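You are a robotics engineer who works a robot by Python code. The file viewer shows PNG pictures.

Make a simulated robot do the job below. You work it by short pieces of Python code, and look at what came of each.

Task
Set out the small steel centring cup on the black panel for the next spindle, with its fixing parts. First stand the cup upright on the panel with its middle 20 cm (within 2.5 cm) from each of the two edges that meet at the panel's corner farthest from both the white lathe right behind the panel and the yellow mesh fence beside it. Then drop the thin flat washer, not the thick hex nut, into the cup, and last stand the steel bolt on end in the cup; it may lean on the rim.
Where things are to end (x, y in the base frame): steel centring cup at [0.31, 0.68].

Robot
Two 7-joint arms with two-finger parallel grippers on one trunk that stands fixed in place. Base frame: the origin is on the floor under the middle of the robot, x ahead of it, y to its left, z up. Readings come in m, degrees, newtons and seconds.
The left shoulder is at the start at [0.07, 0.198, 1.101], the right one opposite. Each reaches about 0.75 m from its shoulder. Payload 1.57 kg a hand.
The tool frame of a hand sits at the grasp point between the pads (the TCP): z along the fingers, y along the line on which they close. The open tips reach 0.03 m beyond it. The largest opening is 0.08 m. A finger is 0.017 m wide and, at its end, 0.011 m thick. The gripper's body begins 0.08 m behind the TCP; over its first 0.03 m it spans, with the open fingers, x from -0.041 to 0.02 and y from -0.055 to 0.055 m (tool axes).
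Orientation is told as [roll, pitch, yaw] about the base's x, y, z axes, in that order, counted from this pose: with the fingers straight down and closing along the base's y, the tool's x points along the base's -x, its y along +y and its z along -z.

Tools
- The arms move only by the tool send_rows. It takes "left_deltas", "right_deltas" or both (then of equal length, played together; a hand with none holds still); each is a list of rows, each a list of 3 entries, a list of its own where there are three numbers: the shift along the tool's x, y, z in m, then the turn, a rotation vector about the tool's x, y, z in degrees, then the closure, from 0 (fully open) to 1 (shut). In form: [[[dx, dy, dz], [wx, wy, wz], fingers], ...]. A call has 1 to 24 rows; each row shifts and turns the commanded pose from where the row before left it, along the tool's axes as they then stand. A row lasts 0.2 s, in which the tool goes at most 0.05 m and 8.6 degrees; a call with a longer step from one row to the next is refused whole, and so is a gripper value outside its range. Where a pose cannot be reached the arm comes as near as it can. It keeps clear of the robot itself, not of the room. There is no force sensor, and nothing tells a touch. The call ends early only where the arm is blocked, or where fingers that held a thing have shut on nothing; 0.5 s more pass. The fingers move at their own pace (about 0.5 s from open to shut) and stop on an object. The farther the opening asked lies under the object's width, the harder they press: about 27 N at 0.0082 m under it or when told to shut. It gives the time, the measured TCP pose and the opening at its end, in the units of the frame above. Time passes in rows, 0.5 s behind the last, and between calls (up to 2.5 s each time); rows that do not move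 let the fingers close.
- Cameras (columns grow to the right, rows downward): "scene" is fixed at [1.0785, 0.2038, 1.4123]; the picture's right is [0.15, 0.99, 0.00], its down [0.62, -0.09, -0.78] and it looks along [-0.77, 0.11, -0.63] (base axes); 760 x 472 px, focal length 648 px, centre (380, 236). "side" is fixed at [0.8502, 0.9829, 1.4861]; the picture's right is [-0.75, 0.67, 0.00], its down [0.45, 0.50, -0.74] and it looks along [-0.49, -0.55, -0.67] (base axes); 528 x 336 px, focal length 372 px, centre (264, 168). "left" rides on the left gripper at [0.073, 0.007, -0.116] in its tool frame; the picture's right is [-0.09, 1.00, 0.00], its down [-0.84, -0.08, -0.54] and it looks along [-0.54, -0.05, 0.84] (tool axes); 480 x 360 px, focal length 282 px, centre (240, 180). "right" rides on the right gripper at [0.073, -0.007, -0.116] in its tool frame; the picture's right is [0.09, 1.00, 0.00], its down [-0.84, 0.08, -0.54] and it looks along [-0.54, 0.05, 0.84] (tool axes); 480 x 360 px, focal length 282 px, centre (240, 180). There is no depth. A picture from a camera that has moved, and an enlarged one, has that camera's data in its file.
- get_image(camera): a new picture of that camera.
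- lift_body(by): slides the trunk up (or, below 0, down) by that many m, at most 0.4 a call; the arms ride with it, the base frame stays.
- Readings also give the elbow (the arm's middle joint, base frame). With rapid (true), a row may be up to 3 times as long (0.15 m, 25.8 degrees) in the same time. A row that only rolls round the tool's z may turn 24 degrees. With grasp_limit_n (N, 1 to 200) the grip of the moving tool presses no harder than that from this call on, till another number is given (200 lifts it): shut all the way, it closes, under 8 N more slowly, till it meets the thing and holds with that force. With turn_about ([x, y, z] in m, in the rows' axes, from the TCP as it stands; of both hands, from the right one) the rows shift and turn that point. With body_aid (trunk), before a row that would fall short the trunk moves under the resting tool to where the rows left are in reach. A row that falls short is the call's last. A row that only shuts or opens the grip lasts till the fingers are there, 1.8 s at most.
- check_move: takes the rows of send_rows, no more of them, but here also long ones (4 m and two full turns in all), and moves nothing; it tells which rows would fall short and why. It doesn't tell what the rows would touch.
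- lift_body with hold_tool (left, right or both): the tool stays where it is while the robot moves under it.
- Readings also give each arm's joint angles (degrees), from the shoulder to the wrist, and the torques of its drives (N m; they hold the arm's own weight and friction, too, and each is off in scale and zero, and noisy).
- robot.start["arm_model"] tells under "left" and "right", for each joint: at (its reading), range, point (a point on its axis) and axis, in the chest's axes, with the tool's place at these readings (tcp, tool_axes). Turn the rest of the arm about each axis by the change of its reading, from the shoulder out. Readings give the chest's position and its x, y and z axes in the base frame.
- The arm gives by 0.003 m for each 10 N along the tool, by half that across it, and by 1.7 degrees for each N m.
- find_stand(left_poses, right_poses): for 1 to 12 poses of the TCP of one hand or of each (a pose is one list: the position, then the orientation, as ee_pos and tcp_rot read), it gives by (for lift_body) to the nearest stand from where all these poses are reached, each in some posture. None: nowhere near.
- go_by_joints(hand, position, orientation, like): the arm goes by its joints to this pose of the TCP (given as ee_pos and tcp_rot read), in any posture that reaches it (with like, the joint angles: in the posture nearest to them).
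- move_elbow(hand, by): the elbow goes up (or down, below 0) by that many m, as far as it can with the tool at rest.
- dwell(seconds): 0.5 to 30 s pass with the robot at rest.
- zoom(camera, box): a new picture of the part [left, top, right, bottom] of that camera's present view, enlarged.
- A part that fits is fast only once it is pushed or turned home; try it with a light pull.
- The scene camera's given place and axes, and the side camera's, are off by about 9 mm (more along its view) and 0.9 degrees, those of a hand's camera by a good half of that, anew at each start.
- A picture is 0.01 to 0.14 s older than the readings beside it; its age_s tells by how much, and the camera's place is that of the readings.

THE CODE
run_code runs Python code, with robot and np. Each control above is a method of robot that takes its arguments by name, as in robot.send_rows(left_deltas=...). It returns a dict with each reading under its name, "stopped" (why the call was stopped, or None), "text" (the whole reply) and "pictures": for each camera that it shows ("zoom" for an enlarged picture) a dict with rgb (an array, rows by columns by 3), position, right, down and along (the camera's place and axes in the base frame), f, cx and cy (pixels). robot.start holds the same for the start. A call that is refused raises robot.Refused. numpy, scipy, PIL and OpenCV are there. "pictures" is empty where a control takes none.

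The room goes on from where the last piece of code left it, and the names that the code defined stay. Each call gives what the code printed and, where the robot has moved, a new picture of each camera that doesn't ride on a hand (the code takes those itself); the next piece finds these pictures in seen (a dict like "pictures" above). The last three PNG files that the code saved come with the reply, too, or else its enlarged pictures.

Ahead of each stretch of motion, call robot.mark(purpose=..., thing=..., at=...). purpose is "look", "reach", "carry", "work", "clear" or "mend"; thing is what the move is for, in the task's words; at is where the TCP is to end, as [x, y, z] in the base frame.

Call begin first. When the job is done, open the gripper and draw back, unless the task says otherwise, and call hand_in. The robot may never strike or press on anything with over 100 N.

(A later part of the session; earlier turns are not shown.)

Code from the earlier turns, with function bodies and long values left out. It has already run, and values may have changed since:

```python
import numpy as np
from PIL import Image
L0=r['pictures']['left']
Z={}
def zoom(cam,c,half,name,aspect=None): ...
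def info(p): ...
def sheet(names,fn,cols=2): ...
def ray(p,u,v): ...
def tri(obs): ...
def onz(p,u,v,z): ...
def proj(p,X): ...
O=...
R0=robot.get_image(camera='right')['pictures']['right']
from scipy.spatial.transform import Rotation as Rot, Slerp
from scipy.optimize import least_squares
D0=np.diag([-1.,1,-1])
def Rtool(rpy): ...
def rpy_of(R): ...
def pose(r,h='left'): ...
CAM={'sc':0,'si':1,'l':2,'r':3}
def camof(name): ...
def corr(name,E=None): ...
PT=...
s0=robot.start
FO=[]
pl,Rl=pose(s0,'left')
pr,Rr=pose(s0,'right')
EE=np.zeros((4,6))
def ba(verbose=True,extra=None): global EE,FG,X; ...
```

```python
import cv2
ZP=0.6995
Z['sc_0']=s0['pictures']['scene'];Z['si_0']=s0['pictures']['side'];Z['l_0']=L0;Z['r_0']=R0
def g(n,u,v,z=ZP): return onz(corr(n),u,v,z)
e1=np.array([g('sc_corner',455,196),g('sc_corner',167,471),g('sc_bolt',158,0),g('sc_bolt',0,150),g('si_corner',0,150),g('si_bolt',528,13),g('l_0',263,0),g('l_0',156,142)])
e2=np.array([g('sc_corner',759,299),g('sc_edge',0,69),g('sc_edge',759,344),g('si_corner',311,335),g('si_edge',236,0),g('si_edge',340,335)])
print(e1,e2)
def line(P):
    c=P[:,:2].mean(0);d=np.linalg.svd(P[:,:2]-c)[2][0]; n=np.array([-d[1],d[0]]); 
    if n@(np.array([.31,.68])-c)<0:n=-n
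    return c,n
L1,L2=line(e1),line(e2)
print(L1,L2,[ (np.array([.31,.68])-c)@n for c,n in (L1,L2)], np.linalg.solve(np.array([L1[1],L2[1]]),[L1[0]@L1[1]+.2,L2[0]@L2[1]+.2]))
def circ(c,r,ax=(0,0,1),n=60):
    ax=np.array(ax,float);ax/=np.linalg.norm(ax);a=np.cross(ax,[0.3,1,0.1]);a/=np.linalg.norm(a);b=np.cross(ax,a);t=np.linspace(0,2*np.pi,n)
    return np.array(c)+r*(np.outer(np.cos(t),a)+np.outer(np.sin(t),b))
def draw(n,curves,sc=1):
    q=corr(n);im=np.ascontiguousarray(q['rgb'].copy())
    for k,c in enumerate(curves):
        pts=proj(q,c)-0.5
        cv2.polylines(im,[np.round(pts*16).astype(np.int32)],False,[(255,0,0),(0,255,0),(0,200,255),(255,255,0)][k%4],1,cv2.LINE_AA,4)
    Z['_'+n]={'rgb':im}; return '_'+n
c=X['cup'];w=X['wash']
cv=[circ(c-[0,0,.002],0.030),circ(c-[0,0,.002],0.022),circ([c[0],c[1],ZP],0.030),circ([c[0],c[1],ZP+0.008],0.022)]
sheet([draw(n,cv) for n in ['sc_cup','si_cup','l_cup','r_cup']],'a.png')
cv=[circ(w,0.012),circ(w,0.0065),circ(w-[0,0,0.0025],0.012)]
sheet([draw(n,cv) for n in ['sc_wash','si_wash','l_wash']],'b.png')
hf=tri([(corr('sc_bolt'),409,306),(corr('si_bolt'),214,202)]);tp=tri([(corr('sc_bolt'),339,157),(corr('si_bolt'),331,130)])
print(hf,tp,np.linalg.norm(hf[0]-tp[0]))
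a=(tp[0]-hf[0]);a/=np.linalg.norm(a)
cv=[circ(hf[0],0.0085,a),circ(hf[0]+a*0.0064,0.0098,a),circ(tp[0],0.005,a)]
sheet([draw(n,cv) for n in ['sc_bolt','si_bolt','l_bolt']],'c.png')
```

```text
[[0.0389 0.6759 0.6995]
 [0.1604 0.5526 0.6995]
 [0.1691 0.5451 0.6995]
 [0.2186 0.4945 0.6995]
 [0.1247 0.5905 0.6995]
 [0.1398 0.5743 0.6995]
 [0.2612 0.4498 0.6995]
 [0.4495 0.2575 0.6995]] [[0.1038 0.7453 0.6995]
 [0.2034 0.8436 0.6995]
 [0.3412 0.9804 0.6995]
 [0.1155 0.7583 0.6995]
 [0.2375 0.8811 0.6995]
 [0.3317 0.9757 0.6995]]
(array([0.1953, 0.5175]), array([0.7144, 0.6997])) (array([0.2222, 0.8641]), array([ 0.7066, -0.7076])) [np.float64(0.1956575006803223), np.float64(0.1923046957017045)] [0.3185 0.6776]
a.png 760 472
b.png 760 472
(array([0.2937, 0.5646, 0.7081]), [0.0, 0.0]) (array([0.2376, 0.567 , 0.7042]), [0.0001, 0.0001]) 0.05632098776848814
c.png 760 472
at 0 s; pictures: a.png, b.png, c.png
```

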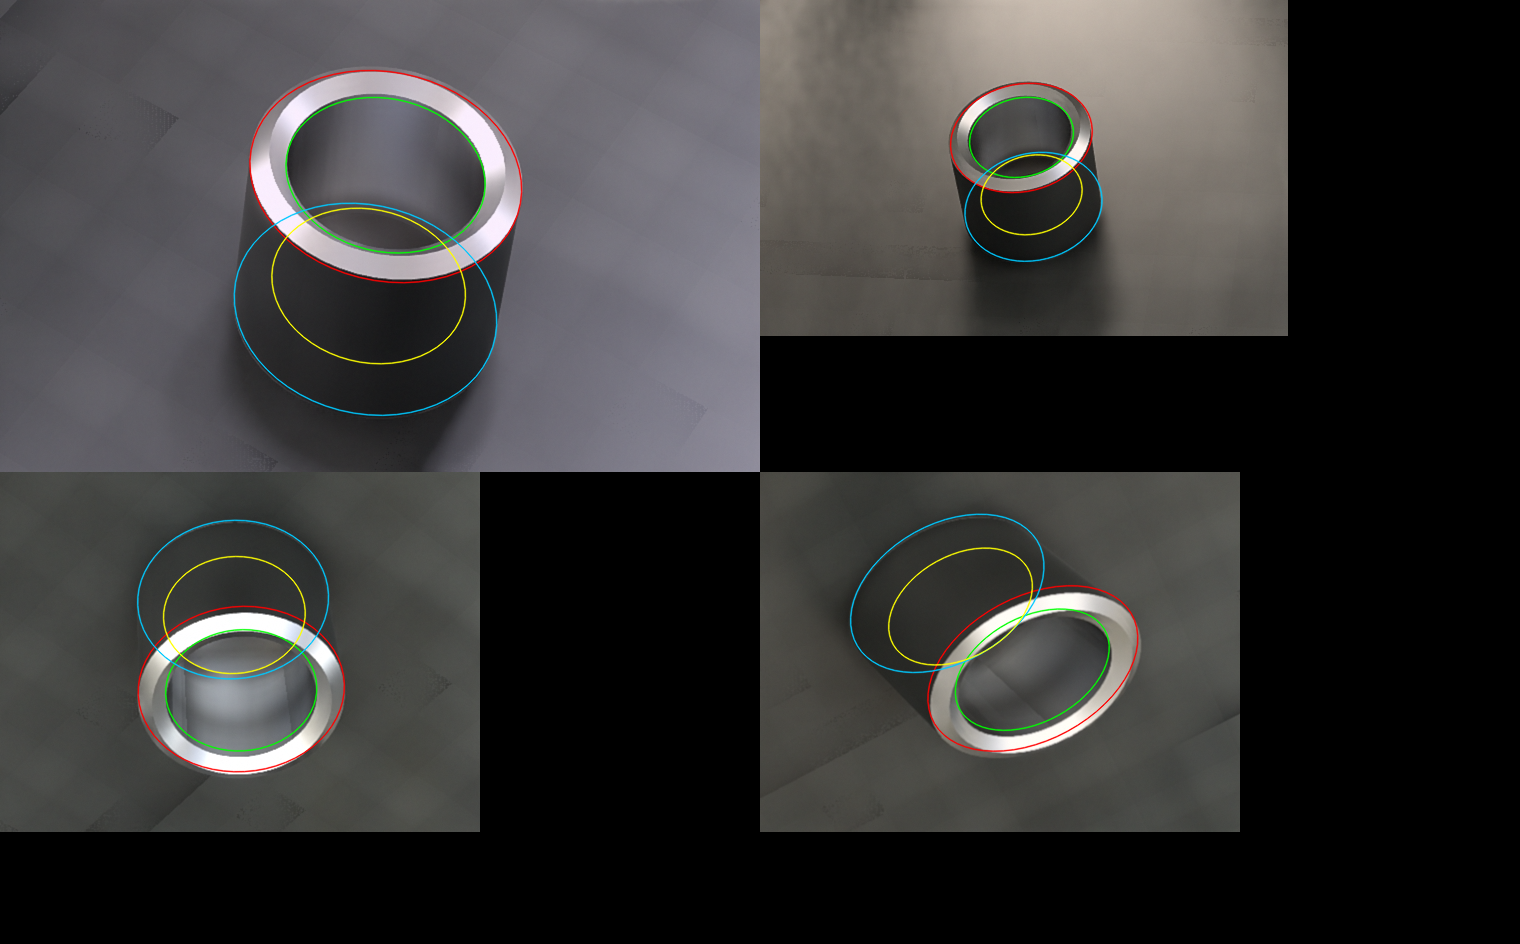

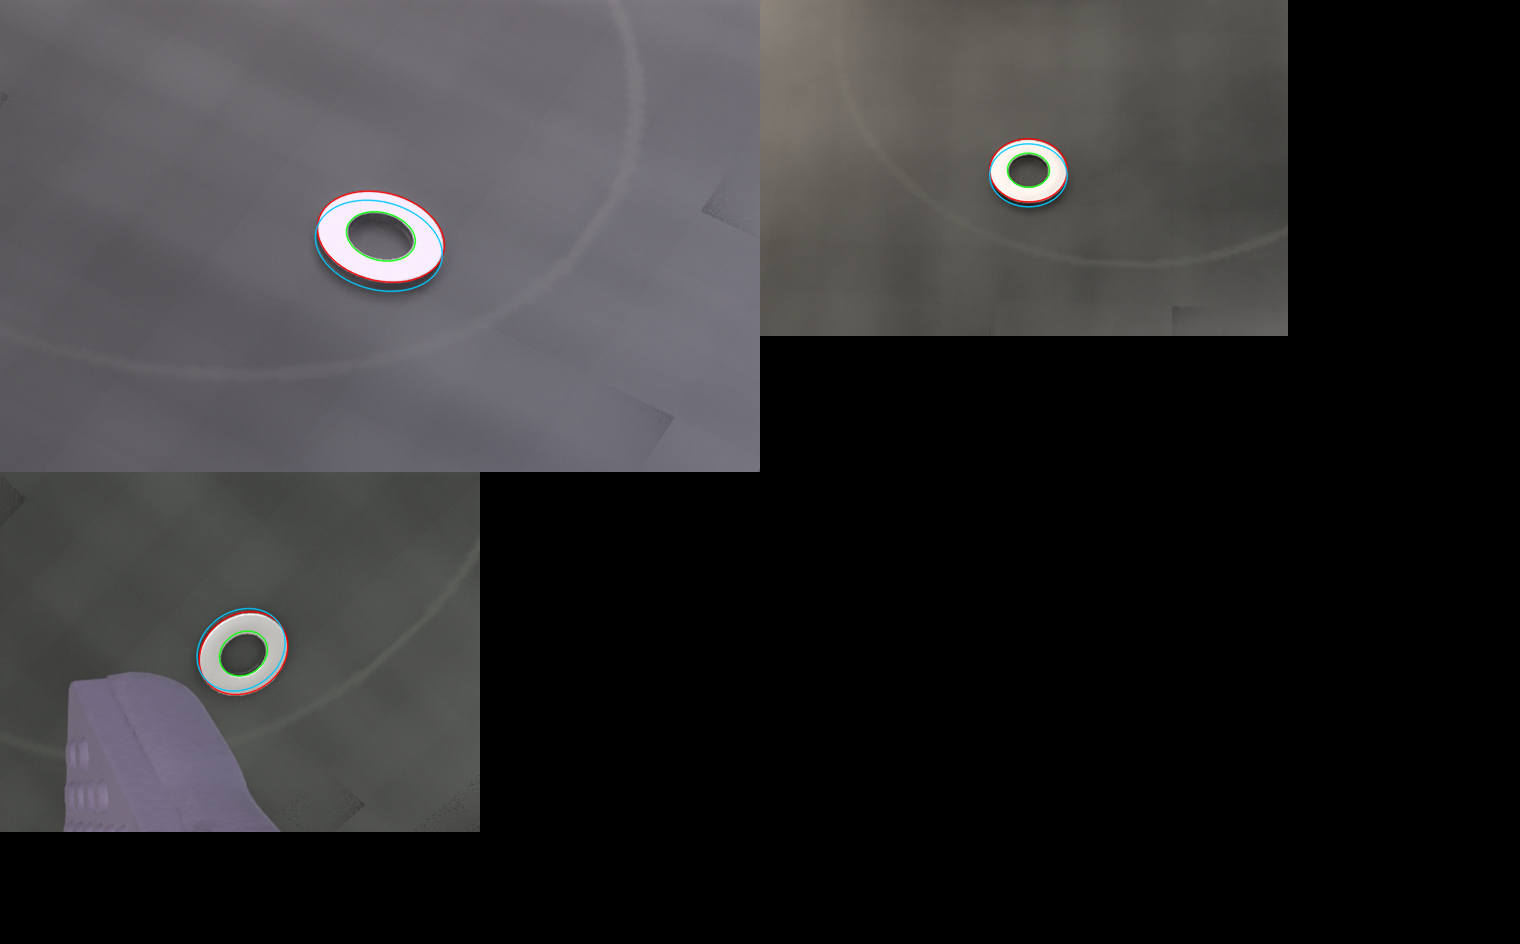

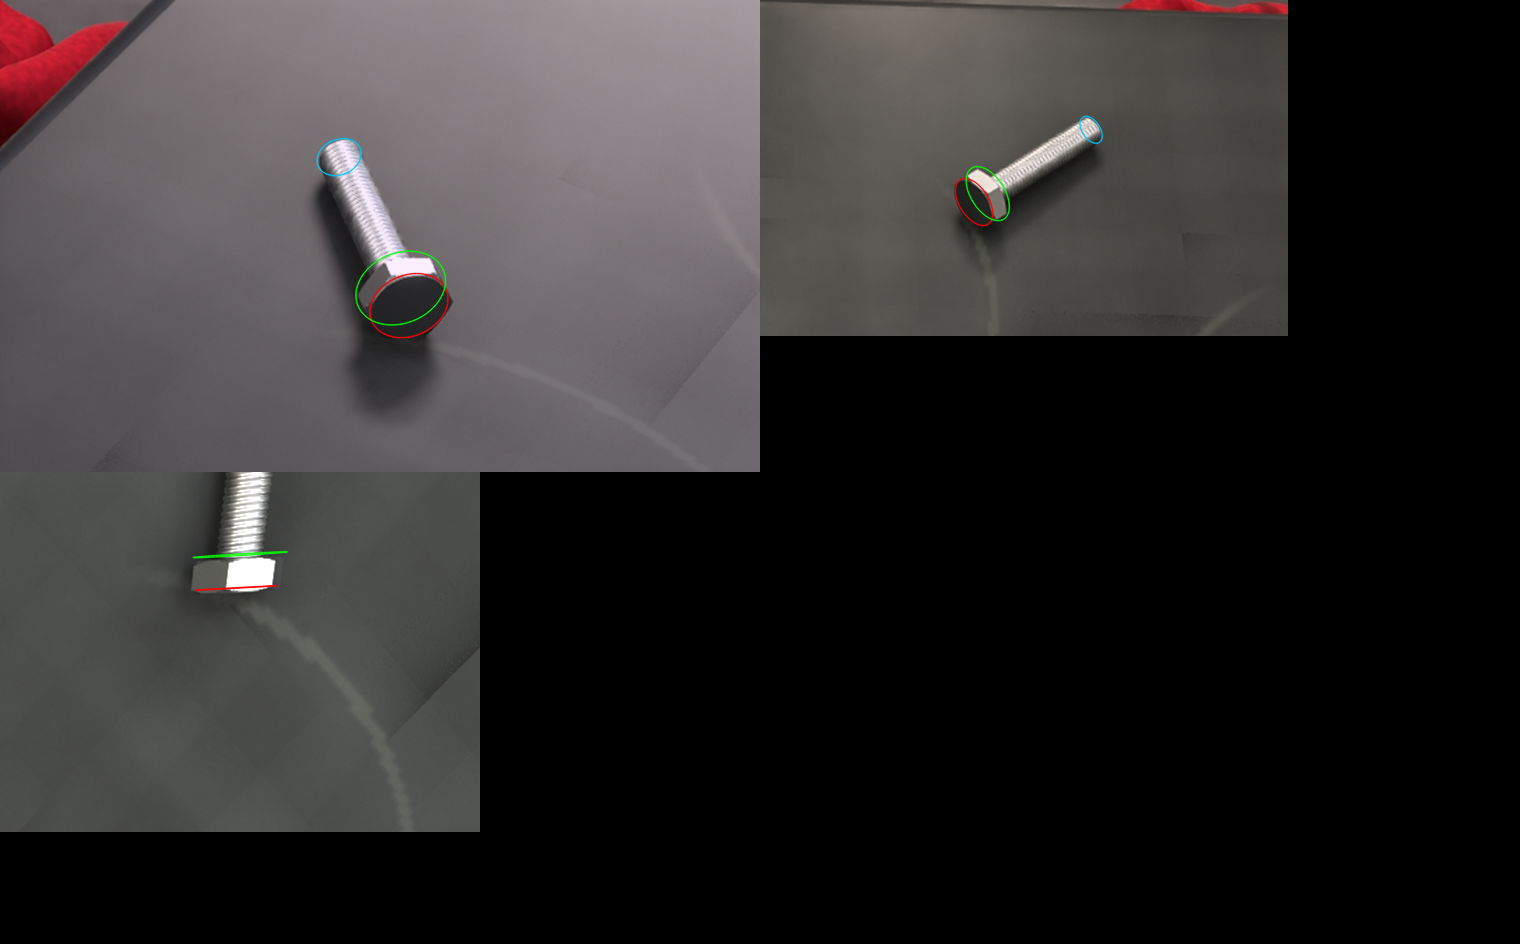

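```python
AM=s0['arm_model']['left']
q_at=np.array(AM['at']);RNG=np.array(AM['range']);PNT=np.array(AM['point']);AX=np.array(AM['axis']);AX/=np.linalg.norm(AX,axis=1)[:,None]
CH=np.array(s0['chest position']);CA=np.array(s0['chest axes']).T
def fk(q,dz=0,full=False):
    R=np.eye(3);t=np.zeros(3);pts=[]
    for i in range(7):
        pts.append(R@PNT[i]+t)
        Ri=Rot.from_rotvec(AX[i]*np.radians(q[i]-q_at[i])).as_matrix()
        t=R@(PNT[i]-Ri@PNT[i])+t;R=R@Ri
    p=CH+[0,0,dz]+CA@(R@np.array(AM['tcp'])+t);Rt=CA@R@np.array(AM['tool_axes']).T
    if full: return p,Rt,np.array([CH+[0,0,dz]+CA@x for x in pts])
    return p,Rt
def ik(p,R,q0,dz=0,w=0.0002):
    def f(q):
        a,b=fk(q,dz);return np.concatenate([(a-p)*10,Rot.from_matrix(b@R.T).as_rotvec()*2,(q-q0)*w])
    s=least_squares(f,np.clip(q0,RNG[:,0]+1.1,RNG[:,1]-1.1),bounds=(RNG[:,0]+1,RNG[:,1]-1))
    return s.x,np.linalg.norm(s.fun[:3])/10,np.degrees(np.linalg.norm(s.fun[3:6])/2)
for e in [2,10,20,30,40,50,60,70,90]:
    q=q_at.copy();q[3]=e;P=fk(q,full=True)[2];print(e,np.linalg.norm(P[5]-P[1]).round(4))
poses={'cup':([0.5555,0.4222,0.738],[0,0,20]),'place':([0.314,0.678,0.738],[0,0,40]),'wash':([0.444,0.551,0.73],[0,0,30]),'drop':([0.314,0.678,0.783],[0,0,30]),
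'bolt':([0.225,0.567,0.728],[0,-45,-2.5]),'bplace':([0.314+0.01,0.678-0.017,0.78],[0,45,-60]),'bplace90':([0.314,0.678-0.02,0.78],[0,45,-90])}
for dz in [0,-0.05,-0.1]:
    q=q_at.copy();print(dz)
    for k,(p,r) in poses.items():
        q,ep,er=ik(np.array(p),Rtool(r),q,dz);print(' ',k,q.round(0),round(ep,4),round(er,1),fk(q,dz,True)[2][3])
print(robot.find_stand(left_poses=[list(p)+list(r) for p,r in poses.values()])['text'])
```

```text
2 0.5397
10 0.5449
20 0.5476
30 0.5462
40 0.5407
50 0.5312
60 0.5176
70 0.5001
90 0.4541
0
  cup [ 72.  30. -86.  23.  88. -73.  13.] 0.0035 1.0 [0.2889 0.3    1.0304]
  place [ 52.  65. -63.  23.  91. -71.  -6.] 0.0054 1.6 [0.1798 0.4132 1.0318]
  wash [ 56.  58. -66.  45.  82. -74.  14.] 0.0 0.0 [0.2043 0.396  1.024 ]
  drop [ 59.  68. -64.  25.  88. -79. -15.] 0.0002 0.0 [0.1779 0.4193 1.0505]
  bolt [   6.   65.  -30.    3.  163.  -85. -107.] 0.0493 14.8 [0.106  0.4187 0.9864]
  bplace [ 30.  70. -52.  67.  40. -87. -57.] 0.0 0.0 [0.1376 0.4254 1.0183]
  bplace90 [ 20.  95. -66.  95.  37. -59. -54.] 0.0 0.0 [0.082  0.4489 1.101 ]
-0.05
  cup [ 70.  37. -67.  37.  72. -84.  18.] 0.0001 0.0 [0.2764 0.3271 0.988 ]
  place [ 57.  69. -60.  28.  86. -79.  -4.] 0.0 0.0 [0.17   0.4233 1.002 ]
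  wash [ 57.  65. -62.  56.  80. -80.  19.] 0.0 0.0 [0.1855 0.4132 0.9917]
  drop [ 58.  78. -59.  42.  87. -84.  -8.] 0.0 0.0 [0.1418 0.4371 1.0222]
  bolt [-27.  17.  72. 105.  71. -84. -56.] 0.0 0.0 [-0.0253  0.2966  0.8405]
  bplace [ 16.  56.  -8.  68.  12. -99. -76.] 0.0 0.0 [0.1357 0.4018 0.9194]
  bplace90 [-18.  49.  22.  94.   7. -84. -99.] 0.0 0.0 [0.0474 0.3931 0.8944]
-0.1
  cup [ 72.  41. -63.  46.  70. -91.  21.] 0.0001 0.0 [0.2686 0.3439 0.951 ]
  place [ 60.  78. -62.  42.  87. -85.   3.] 0.0 0.0 [0.1406 0.4377 0.9751]
  wash [ 63.  69. -63.  62.  81. -87.  21.] 0.0 0.0 [0.1768 0.4218 0.9602]
  drop [ 66.  81. -60.  45.  83. -92.  -6.] 0.0 0.0 [0.1351 0.4403 0.9874]
  bolt [ -12.   17.   79.  110.   61. -102.  -54.] 0.0 0.0 [0.0272 0.2989 0.7749]
  bplace [  17.   58.   -4.   73.   13. -106.  -80.] 0.0 0.0 [0.1357 0.4096 0.8824]
  bplace90 [ -14.   49.   27.   98.    7.  -91. -107.] 0.0 0.0 [0.0579 0.3945 0.8449]
by: None
at 0 s; pictures: scene, side
```

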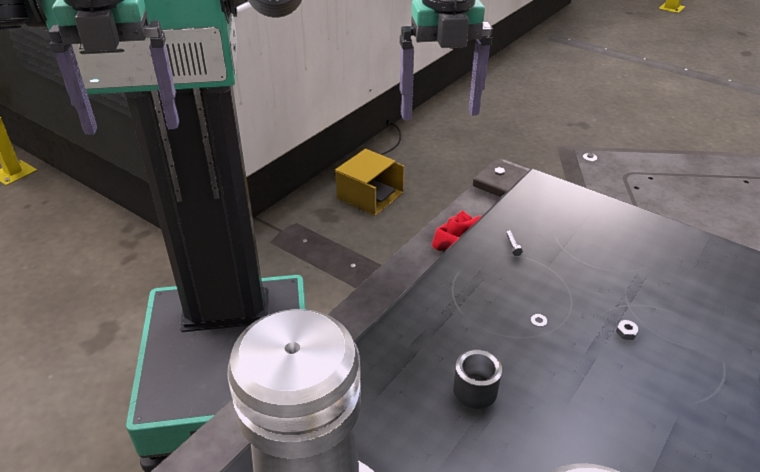

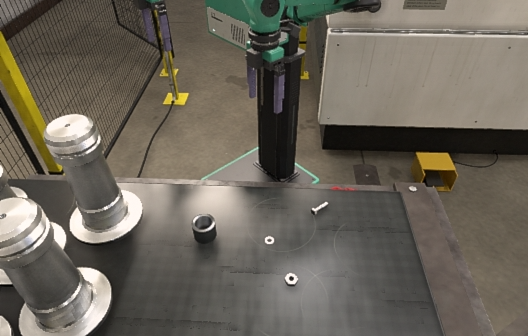

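```python
def interp(p0,R0_,p1,R1,n):
    rv=Rot.from_matrix(R0_.T@R1).as_rotvec()
    return [(p0+(np.array(p1)-p0)*t,R0_@Rot.from_rotvec(rv*t).as_matrix()) for t in np.arange(1,n+1)/n]
def track(seq,q,dz,n=6):
    p,R=fk(q,dz)
    for k,(p1,r) in seq:
        R1=Rtool(r) if len(np.shape(r))==1 else r; worst=0;mm=999
        for pp,RR in interp(p,R,p1,R1,n):
            q,ep,er=ik(pp,RR,q,dz);worst=max(worst,ep);mm=min(mm,np.minimum(q-RNG[:,0],RNG[:,1]-q).min())
        P=fk(q,dz,True)[2]
        print('  ',k,q.round(0),round(worst,4),'margin',round(mm),'elbow',P[3],'wrist',P[5]);p,R=np.array(p1),R1
    return q
for dz in [0,-0.06]:
  for tilt in [30,45]:
    print(dz,tilt)
    t=np.radians(tilt)
    seq=[('cup',([0.5555,0.4222,0.738],[0,-15,25])),('place',([0.314,0.678,0.738],[0,-15,50])),('wash',([0.444,0.551,0.73],[0,0,40])),('drop',([0.312,0.676,0.783],[0,-5,40])),
     ('bolt',([0.243-0.022*np.sin(t),0.567,0.73],[0,-tilt,-2.5])),('up',([0.26,0.6,0.82],[0,0,-30])),('bplace',([0.314+0.01,0.678-0.017,0.78],[0,94-tilt,-75]))]
    track(seq,q_at.copy(),dz)
```

```text
0 30
   cup [ 43.  45. -43.  65.  49. -72.  35.] 0.0 margin 24 elbow [0.2144 0.3603 0.9744] wrist [0.5063 0.3992 0.9408]
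   place [  1.  88. -35.  66.  95. -45.  28.] 0.0 margin 44 elbow [0.0936 0.4468 1.0759] wrist [0.2791 0.6363 0.9408]
   wash [ 47.  53. -44.  43.  67. -79.  22.] 0.0 margin 36 elbow [0.2047 0.387  1.0043] wrist [0.444  0.5509 0.94  ]
   drop [ 23.  82. -36.  53.  90. -71.   7.] 0.0 margin 36 elbow [0.1119 0.4425 1.0613] wrist [0.2981 0.6642 0.9922]
   bolt [  54.  115. -103.   97.  144.  -20.  -64.] 0.0 margin 20 elbow [0.0022 0.4361 1.1427] wrist [0.1272 0.5715 0.9119]
   up [ 34. 110. -65.  92. 108. -61. -48.] 0.0 margin 29 elbow [0.0452 0.4408 1.16  ] wrist [0.26   0.5999 1.03  ]
   bplace [ 28.  74. -68.  76.  23. -85. -47.] 0.0 margin 30 elbow [0.1241 0.4302 1.0217] wrist [0.3728 0.4786 0.872 ]
0 45
   cup [ 43.  45. -43.  65.  49. -72.  35.] 0.0 margin 24 elbow [0.2144 0.3603 0.9744] wrist [0.5063 0.3992 0.9408]
   place [  1.  88. -35.  66.  95. -45.  28.] 0.0 margin 44 elbow [0.0936 0.4468 1.0759] wrist [0.2791 0.6363 0.9408]
   wash [ 47.  53. -44.  43.  67. -79.  22.] 0.0 margin 36 elbow [0.2047 0.387  1.0043] wrist [0.444  0.5509 0.94  ]
   drop [ 23.  82. -36.  53.  90. -71.   7.] 0.0 margin 36 elbow [0.1119 0.4425 1.0613] wrist [0.2981 0.6642 0.9922]
   bolt [  89.  125. -125.   91.  150.  -29.  -85.] 0.0 margin 14 elbow [-0.0563  0.4145  1.0868] wrist [0.0792 0.5735 0.8786]
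   up [ 50. 109. -75.  93. 102. -66. -47.] 0.0 margin 21 elbow [0.0331 0.4431 1.1413] wrist [0.26   0.5999 1.03  ]
   bplace [ 41.  82. -78.  82.  40. -76. -52.] 0.0 margin 39 elbow [0.1137 0.4418 1.0588] wrist [0.365  0.5078 0.9177]
-0.06 30
   cup [-65. 140.  20.  75. 120. -38.  41.] 0.0 margin 1 elbow [0.2612 0.3499 1.1011] wrist [0.5062 0.3991 0.9409]
   place [-25. 110. -26.  71. 126. -38.  21.] 0.0 margin 9 elbow [0.1236 0.4372 1.0961] wrist [0.2791 0.6363 0.9408]
   wash [-65. 128.  14.  59. 139. -55.  21.] 0.0059 margin 1 elbow [0.2256 0.3908 1.0836] wrist [0.4354 0.5444 0.9427]
   drop [-37. 111.  -9.  55. 134. -61.   0.] 0.0002 margin 1 elbow [0.1423 0.4331 1.0921] wrist [0.2981 0.6642 0.9922]
   bolt [ 33. 123. -84. 102. 161. -24. -71.] 0.0 margin 3 elbow [0.0108 0.4223 1.1369] wrist [0.1272 0.5715 0.9119]
   up [  3. 126. -46.  91. 134. -56. -59.] 0.0 margin 9 elbow [0.0827 0.4111 1.1733] wrist [0.2601 0.5999 1.03  ]
   bplace [-61. 145. -26.  94.  75. -50. -18.] 0.0 margin 2 elbow [0.2564 0.3503 1.1137] wrist [0.3728 0.4786 0.872 ]
-0.06 45
   cup [-65. 140.  20.  75. 120. -38.  41.] 0.0 margin 1 elbow [0.2612 0.3499 1.1011] wrist [0.5062 0.3991 0.9409]
   place [-25. 110. -26.  71. 126. -38.  21.] 0.0 margin 9 elbow [0.1236 0.4372 1.0961] wrist [0.2791 0.6363 0.9408]
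   wash [-65. 128.  14.  59. 139. -55.  21.] 0.0059 margin 1 elbow [0.2256 0.3908 1.0836] wrist [0.4354 0.5444 0.9427]
   drop [-37. 111.  -9.  55. 134. -61.   0.] 0.0002 margin 1 elbow [0.1423 0.4331 1.0921] wrist [0.2981 0.6642 0.9922]
   bolt [  67.  128. -107.   98.  163.  -30.  -87.] 0.0 margin 1 elbow [-0.0537  0.412   1.0849] wrist [0.0792 0.5735 0.8786]
   up [ 17. 121. -50.  93. 122. -62. -54.] 0.0 margin 8 elbow [0.0557 0.4227 1.1521] wrist [0.26   0.5999 1.03  ]
   bplace [-36. 116. -17.  93.  63. -63. -42.] 0.0 margin 28 elbow [0.1507 0.4267 1.1067] wrist [0.365  0.5078 0.9177]
at 0 s; pictures: none, as the robot has not moved
```

```python
def rows_from(p,R,path):
    rows=[]
    for p1,R1,gq in path:
        rows.append([(R.T@(np.array(p1)-p)).tolist(),np.degrees(Rot.from_matrix(R.T@R1).as_rotvec()).tolist(),float(gq)]);p,R=np.array(p1),R1
    return rows
for tilt in [30,40]:
    t=np.radians(tilt)
    seq=[([0.53,0.41,0.84],[0,-15,25]),([0.5555,0.4222,0.738],[0,-15,25]),([0.55,0.43,0.79],[0,-15,25]),([0.314,0.678,0.79],[0,-15,50]),([0.314,0.678,0.738],[0,-15,50]),([0.304,0.668,0.81],[0,-15,50]),([0.444,0.551,0.79],[0,0,40]),([0.444,0.551,0.729],[0,0,40]),([0.444,0.551,0.79],[0,0,40]),([0.312,0.676,0.783],[0,-5,40]),
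     ([0.19,0.567,0.79],[0,-tilt,-2.5]),([0.243-0.022*np.sin(t),0.567,0.73],[0,-tilt,-2.5]),([0.243-0.022*np.sin(t),0.567,0.78],[0,-tilt,-2.5]),([0.314+0.01,0.678-0.017,0.84],[0,94-tilt,-70]),([0.314+0.01,0.678-0.017,0.78],[0,94-tilt,-70])]
    r=robot.check_move(left_deltas=rows_from(pl,Rl,[(p,Rtool(o),0) for p,o in seq]));print(r['text'])
```

```text
every row is in reach
every row is in reach
at 0 s; pictures: scene, side
```

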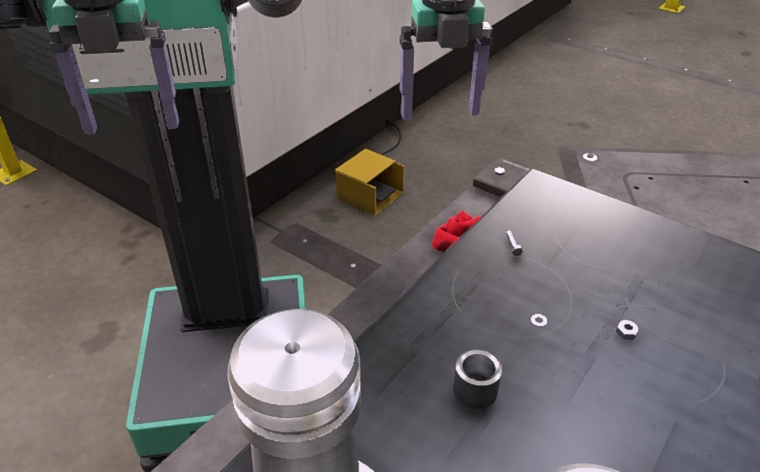

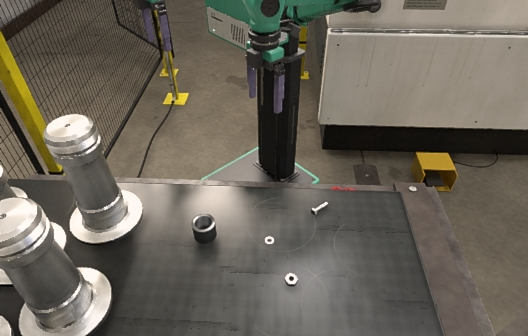

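```python
from scipy.interpolate import BSpline
def smooth(x): x=np.clip(x,0,1);return x*x*(3-2*x)
def ramp(x,a=0.25):
    x=np.clip(x,0,1);v=1/(1-a)
    return np.where(x<a,v*x*x/(2*a),np.where(x>1-a,1-v*(1-x)**2/(2*a),v*(x-a/2)))
def plan(ctrl,Ra,Rb,ga,gb=None,rot=(0,1),gr=(0,1),vmax=0.04,wmax=7.0,acc=0.008,dec=0.004):
    gb=ga if gb is None else gb
    C=np.array(ctrl,float);k=min(2,len(C)-1)
    kn=np.concatenate([[0]*k,np.linspace(0,1,len(C)-k+1),[1]*k]);P=BSpline(kn,C,k)(np.linspace(0,1,800))
    s=np.concatenate([[0],np.cumsum(np.linalg.norm(np.diff(P,axis=0),axis=1))]);L=s[-1]
    rv=Rot.from_matrix(Ra.T@Rb).as_rotvec();ang=np.degrees(np.linalg.norm(rv))
    fr=ramp((s/L-rot[0])/(rot[1]-rot[0]))
    u=np.concatenate([[0],np.cumsum(np.maximum(np.diff(s),np.diff(fr)*ang/wmax*vmax))]);U=u[-1];um=(u[1:]+u[:-1])/2
    v=np.minimum(vmax,np.minimum(np.sqrt(2*acc*um),np.sqrt(2*dec*(U-um))))
    t=np.concatenate([[0],np.cumsum(np.diff(u)/v)]);n=int(np.ceil(t[-1]));out=[]
    for tt in np.arange(1,n+1)/n*t[-1]:
        p=np.array([np.interp(tt,t,P[:,i]) for i in range(3)]);ss=np.interp(tt,t,s)/L
        out.append((p,Ra@Rot.from_rotvec(rv*np.interp(tt,t,fr)).as_matrix(),ga+(gb-ga)*float(np.clip((ss-gr[0])/(gr[1]-gr[0]),0,1))))
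    return out
CP,CR=pl.copy(),Rl.copy()
def run(path,**kw):
    global CP,CR,last
    assert len(path)<=24,len(path)
    rows=rows_from(CP,CR,path)
    c=robot.check_move(left_deltas=rows)['text']
    if 'every row is in reach' not in c: print('NOT RUN',c);return None
    last=robot.send_rows(left_deltas=rows,**kw)
    CP,CR=np.array(path[-1][0]),path[-1][1]
    p,R=pose(last)
    print(len(rows),'rows; stopped:',last['stopped'],'t',last['time_s'],'pos',p,'rot',last['left_tcp_rot'],'err',p-CP,np.degrees(Rot.from_matrix(R@CR.T).as_rotvec()).round(2),'open',last['left_opening'])
    print('  q',last['left_joint angles'],'tau',last['left_joint torques'],'chest',last['chest position'],'elbow',last['left_elbow'])
    return last
Rc=Rtool([0,-15,25]);Pc=np.array([0.5558,0.4222,0.728])-0.012*Rc[:,2]
path=plan([CP,Pc-0.17*Rc[:,2],Pc-0.06*Rc[:,2],Pc],CR,Rc,0,rot=(0,0.7))
for p,R,gq in path: print(p,rpy_of(R).round(1),(Rc.T@(p-Pc)))
robot.mark(purpose='reach',thing='steel centring cup',at=Pc.tolist())
run(path)
def zat(cam,P,half,name):
    pre={'scene':'sc','side':'si','left':'l','right':'r'}[cam]
    Z[pre+'_now']=robot.get_image(camera=cam)['pictures'][cam]
    q=corr(pre+'_now');c=proj(q,P);H,W=q['rgb'].shape[:2]
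    c=np.clip(c,[half,half],[W-half,H-half])
    zoom(cam,c,half,pre+'_'+name);return pre+'_'+name
sheet([zat('scene',[.5555,.4222,.725],40,'g1'),zat('side',[.5555,.4222,.725],28,'g1')],'a.png')
sheet([zat('left',X['cup'],80,'g1'),'l_now'],'b.png');g1=last
```

```text
[0.3326 0.4056 1.0241] [-0.1 -0.   0. ] [ 0.1255  0.0793 -0.3282]
[0.3434 0.4054 1.0168] [-0.1 -0.2  0.3] [ 0.1181  0.0746 -0.3186]
[0.3605 0.4052 1.0051] [ 0.1 -0.8  1.4] [ 0.1062  0.0671 -0.3033]
[0.384  0.4048 0.9886] [ 0.4 -2.5  4.2] [ 0.09    0.0569 -0.282 ]
[0.4134 0.4046 0.9672] [ 0.7 -5.2  8.7] [ 0.07    0.0442 -0.2544]
[0.4446 0.4045 0.9429] [ 0.8 -8.2 13.6] [ 0.049   0.0309 -0.2236]
[0.4747 0.4047 0.9172] [  0.6 -11.2  18.5] [ 0.0292  0.0184 -0.1917]
[0.5012 0.4055 0.8906] [  0.3 -13.8  22.9] [ 0.0125  0.0079 -0.1597]
[0.521  0.4071 0.8635] [  0.  -14.9  24.8] [ 0.0016  0.001  -0.1287]
[0.5297 0.4101 0.8353] [ -0. -15.  25.] [ 0.      0.     -0.0991]
[0.5358 0.4129 0.8103] [ -0. -15.  25.] [ 0.      0.     -0.0732]
[0.541  0.4153 0.7891] [ -0. -15.  25.] [-0.      0.     -0.0512]
[0.5452 0.4173 0.7716] [ -0. -15.  25.] [-0.      0.     -0.0332]
[0.5485 0.4188 0.758 ] [ -0. -15.  25.] [-0.    -0.    -0.019]
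[0.5509 0.4199 0.7481] [ -0. -15.  25.] [ 0.     -0.     -0.0088]
[0.5524 0.4206 0.742 ] [ -0. -15.  25.] [ 0.     -0.     -0.0024]
[0.553  0.4209 0.7396] [ -0. -15.  25.] [0. 0. 0.]
17 rows; stopped: None t 4.8 pos [0.5537 0.4203 0.74  ] rot [0.2, -15.1, 24.8] err [ 0.0007 -0.0006  0.0004] [ 0.22 -0.01 -0.15] open 0.0801
  q [40.1, 45.3, -40.0, 68.7, 47.3, -74.0, 35.8] tau [10.54, 5.47, 5.26, 2.97, -0.75, 0.26, 0.01] chest [0.003, 0.0003, 1.0996] elbow [0.2082, 0.3624, 0.9698]
a.png 760 472
b.png 480 360
at 5 s; pictures: scene, side, a.png, b.png
```

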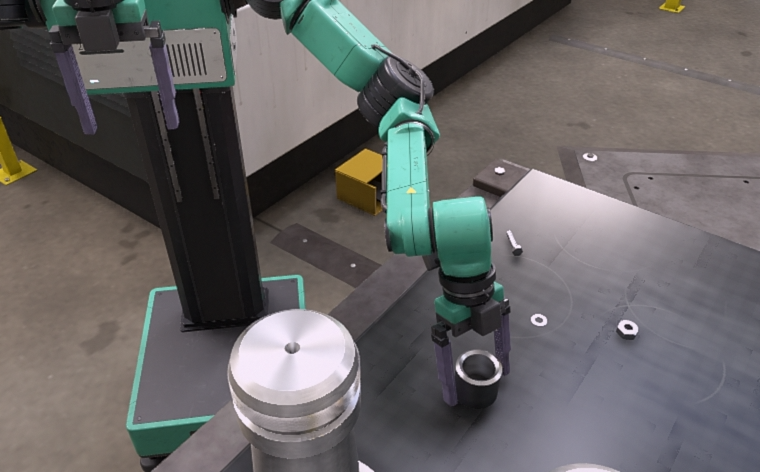

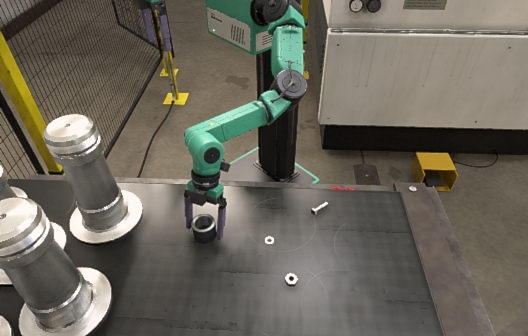

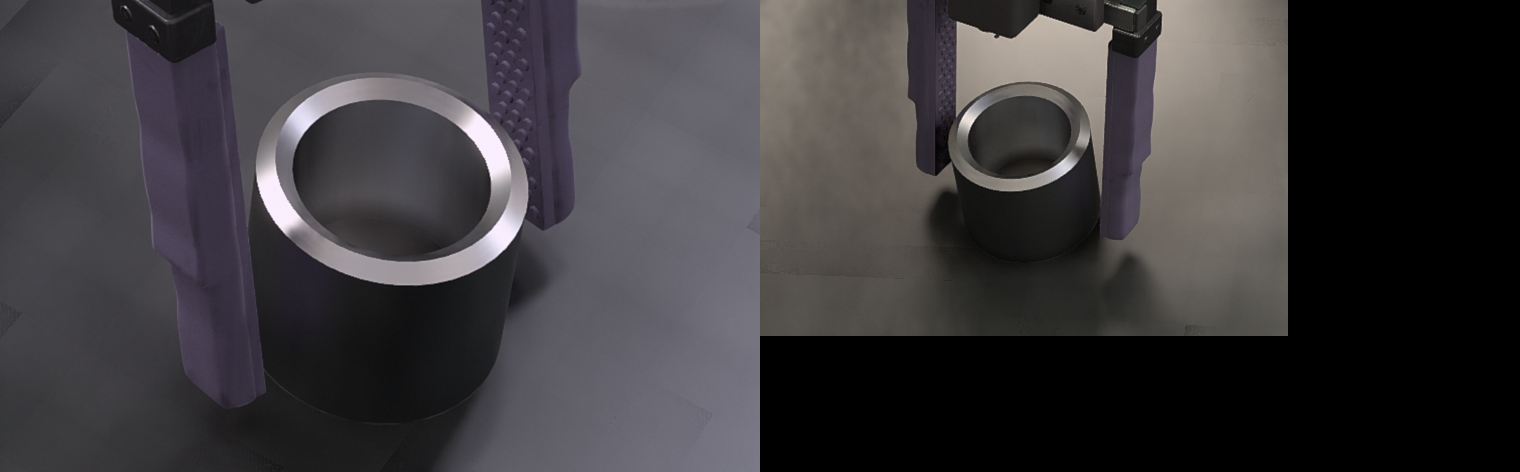

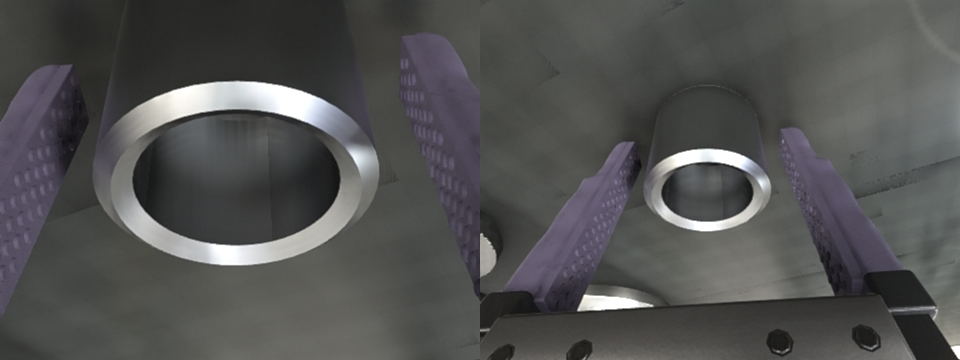

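```python
def fing(r):
    p,R=pose(r);o=r['left_opening']/2+FG[1];out=[]
    for sy in (-1,1):
        out.append(np.array([p+R@np.array([sx*FG[0],sy*o,z]) for sx,z in [(-1,0),(-1,FG[2]),(1,FG[2]),(1,0)]]))
    return out
def cupm(c,z0=None):
    z0=ZP if z0 is None else z0
    return [circ([c[0],c[1],z0+0.048],0.030),circ([c[0],c[1],z0+0.048],0.022),circ([c[0],c[1],z0],0.030),circ([c[0],c[1],z0+0.05],0.026)]
cv=cupm(X['cup'],0.699)+fing(g1)
sheet([draw(n,cv) for n in ['sc_g1','si_g1','l_g1','l_now']],'a.png')
for n in ['sc_g1','si_g1']: print([proj(corr(n),f[1:3]) for f in fing(g1)])
p,R=pose(g1);print(R.T@(np.array([*X['cup'][:2],0.728])-p))
```

```text
a.png 760 472
[array([[270.3217, 398.5876],
       [225.6898, 362.1134]]), array([[546.7938, 237.7441],
       [499.975 , 204.9633]])]
[array([[172.7388, 179.1851],
       [192.6031, 159.8256]]), array([[335.6572, 237.485 ],
       [353.7766, 216.8373]])]
[0.0008 0.0009 0.0122]
at 5 s; pictures: a.png
```

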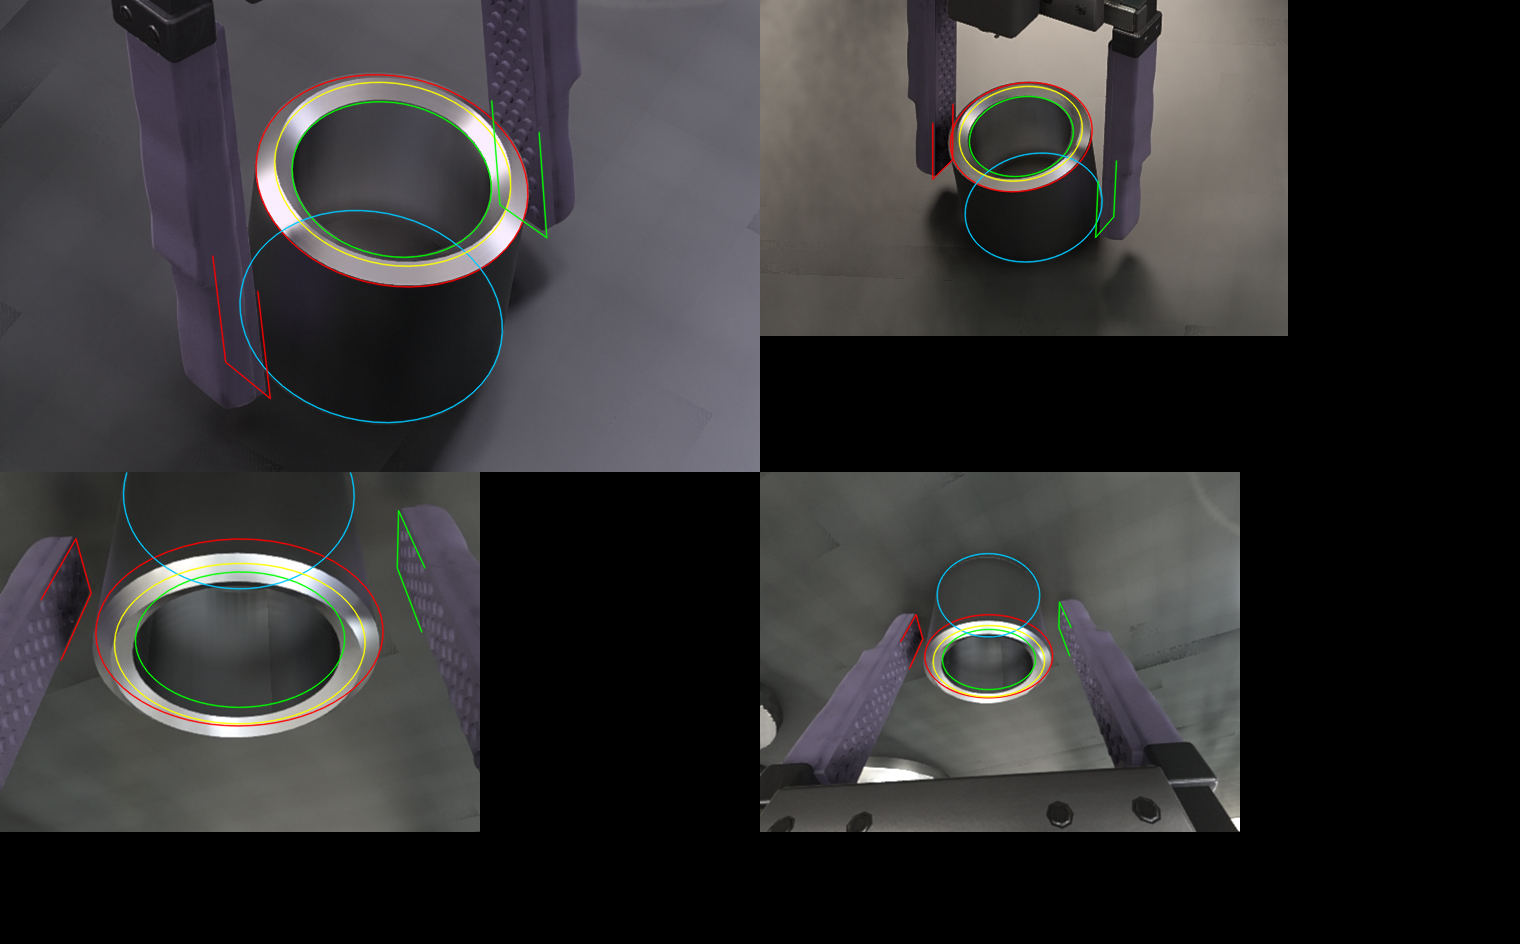

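```python
p,R=pose(g1)
for n,u,v,sx,sy in [('sc_g1',265,392,-1,-1),('sc_g1',546,230,-1,1),('si_g1',175,175,-1,-1),('si_g1',341,236,-1,1)]:
    FO.append((n,u,v,p,R,0.0801,sx,sy))
uv=proj(corr('l_g1'),[*X['cup'][:2],0.7484])+[-3,11];PT['cup'].append(('l_g1',*uv))
r=run([(CP,CR,1.0)])
if 0.054<r['left_opening']<0.063:
    Rp=Rtool([0,-15,50]);Pp=np.array([0.314,0.678,0.728])-0.012*Rp[:,2]
    up=np.array([0,0,0.055])
    path=plan([CP,CP+up*0.4,CP+up,(CP+Pp)/2+up*1.1,Pp+up,Pp+up*0.4,Pp],CR,Rp,1,rot=(0.12,0.85),vmax=0.035,acc=0.005,dec=0.003)
    print(len(path))
    robot.mark(purpose='carry',thing='steel centring cup',at=Pp.tolist())
    run(path);g2=last
    sheet([zat('scene',[.314,.678,.725],40,'g2'),zat('side',[.314,.678,.725],28,'g2'),zat('left',[.314,.678,.73],90,'g2'),'l_now'],'a.png')
    cv=cupm([.314,.678],0.699)+fing(g2)
    sheet([draw(n,cv) for n in ['sc_g2','si_g2','l_g2']],'b.png')
```

```text
1 rows; stopped: None t 5.9 pos [0.5528 0.4208 0.7391] rot [0.1, -14.9, 24.8] err [-0.0002 -0.0001 -0.0005] [ 0.05  0.13 -0.17] open 0.059
  q [40.2, 45.2, -40.0, 68.4, 47.4, -74.0, 35.5] tau [11.57, 5.7, 5.74, 3.46, -0.93, 0.53, 0.01] chest [0.0031, 0.0004, 1.0996] elbow [0.2082, 0.3624, 0.9698]
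22
22 rows; stopped: None t 11.2 pos [0.3132 0.6756 0.7413] rot [0.1, -14.9, 49.8] err [ 0.0012 -0.      0.0017] [-0.01  0.14 -0.17] open 0.059
  q [-2.9, 92.5, -35.5, 70.3, 98.3, -41.9, 30.1] tau [5.73, 16.15, 6.2, -2.99, -0.96, 0.6, 0.01] chest [0.0016, 0.0035, 1.1001] elbow [0.0915, 0.4503, 1.0938]
a.png 760 472
b.png 760 472
at 11 s; pictures: scene, side, a.png, b.png
```

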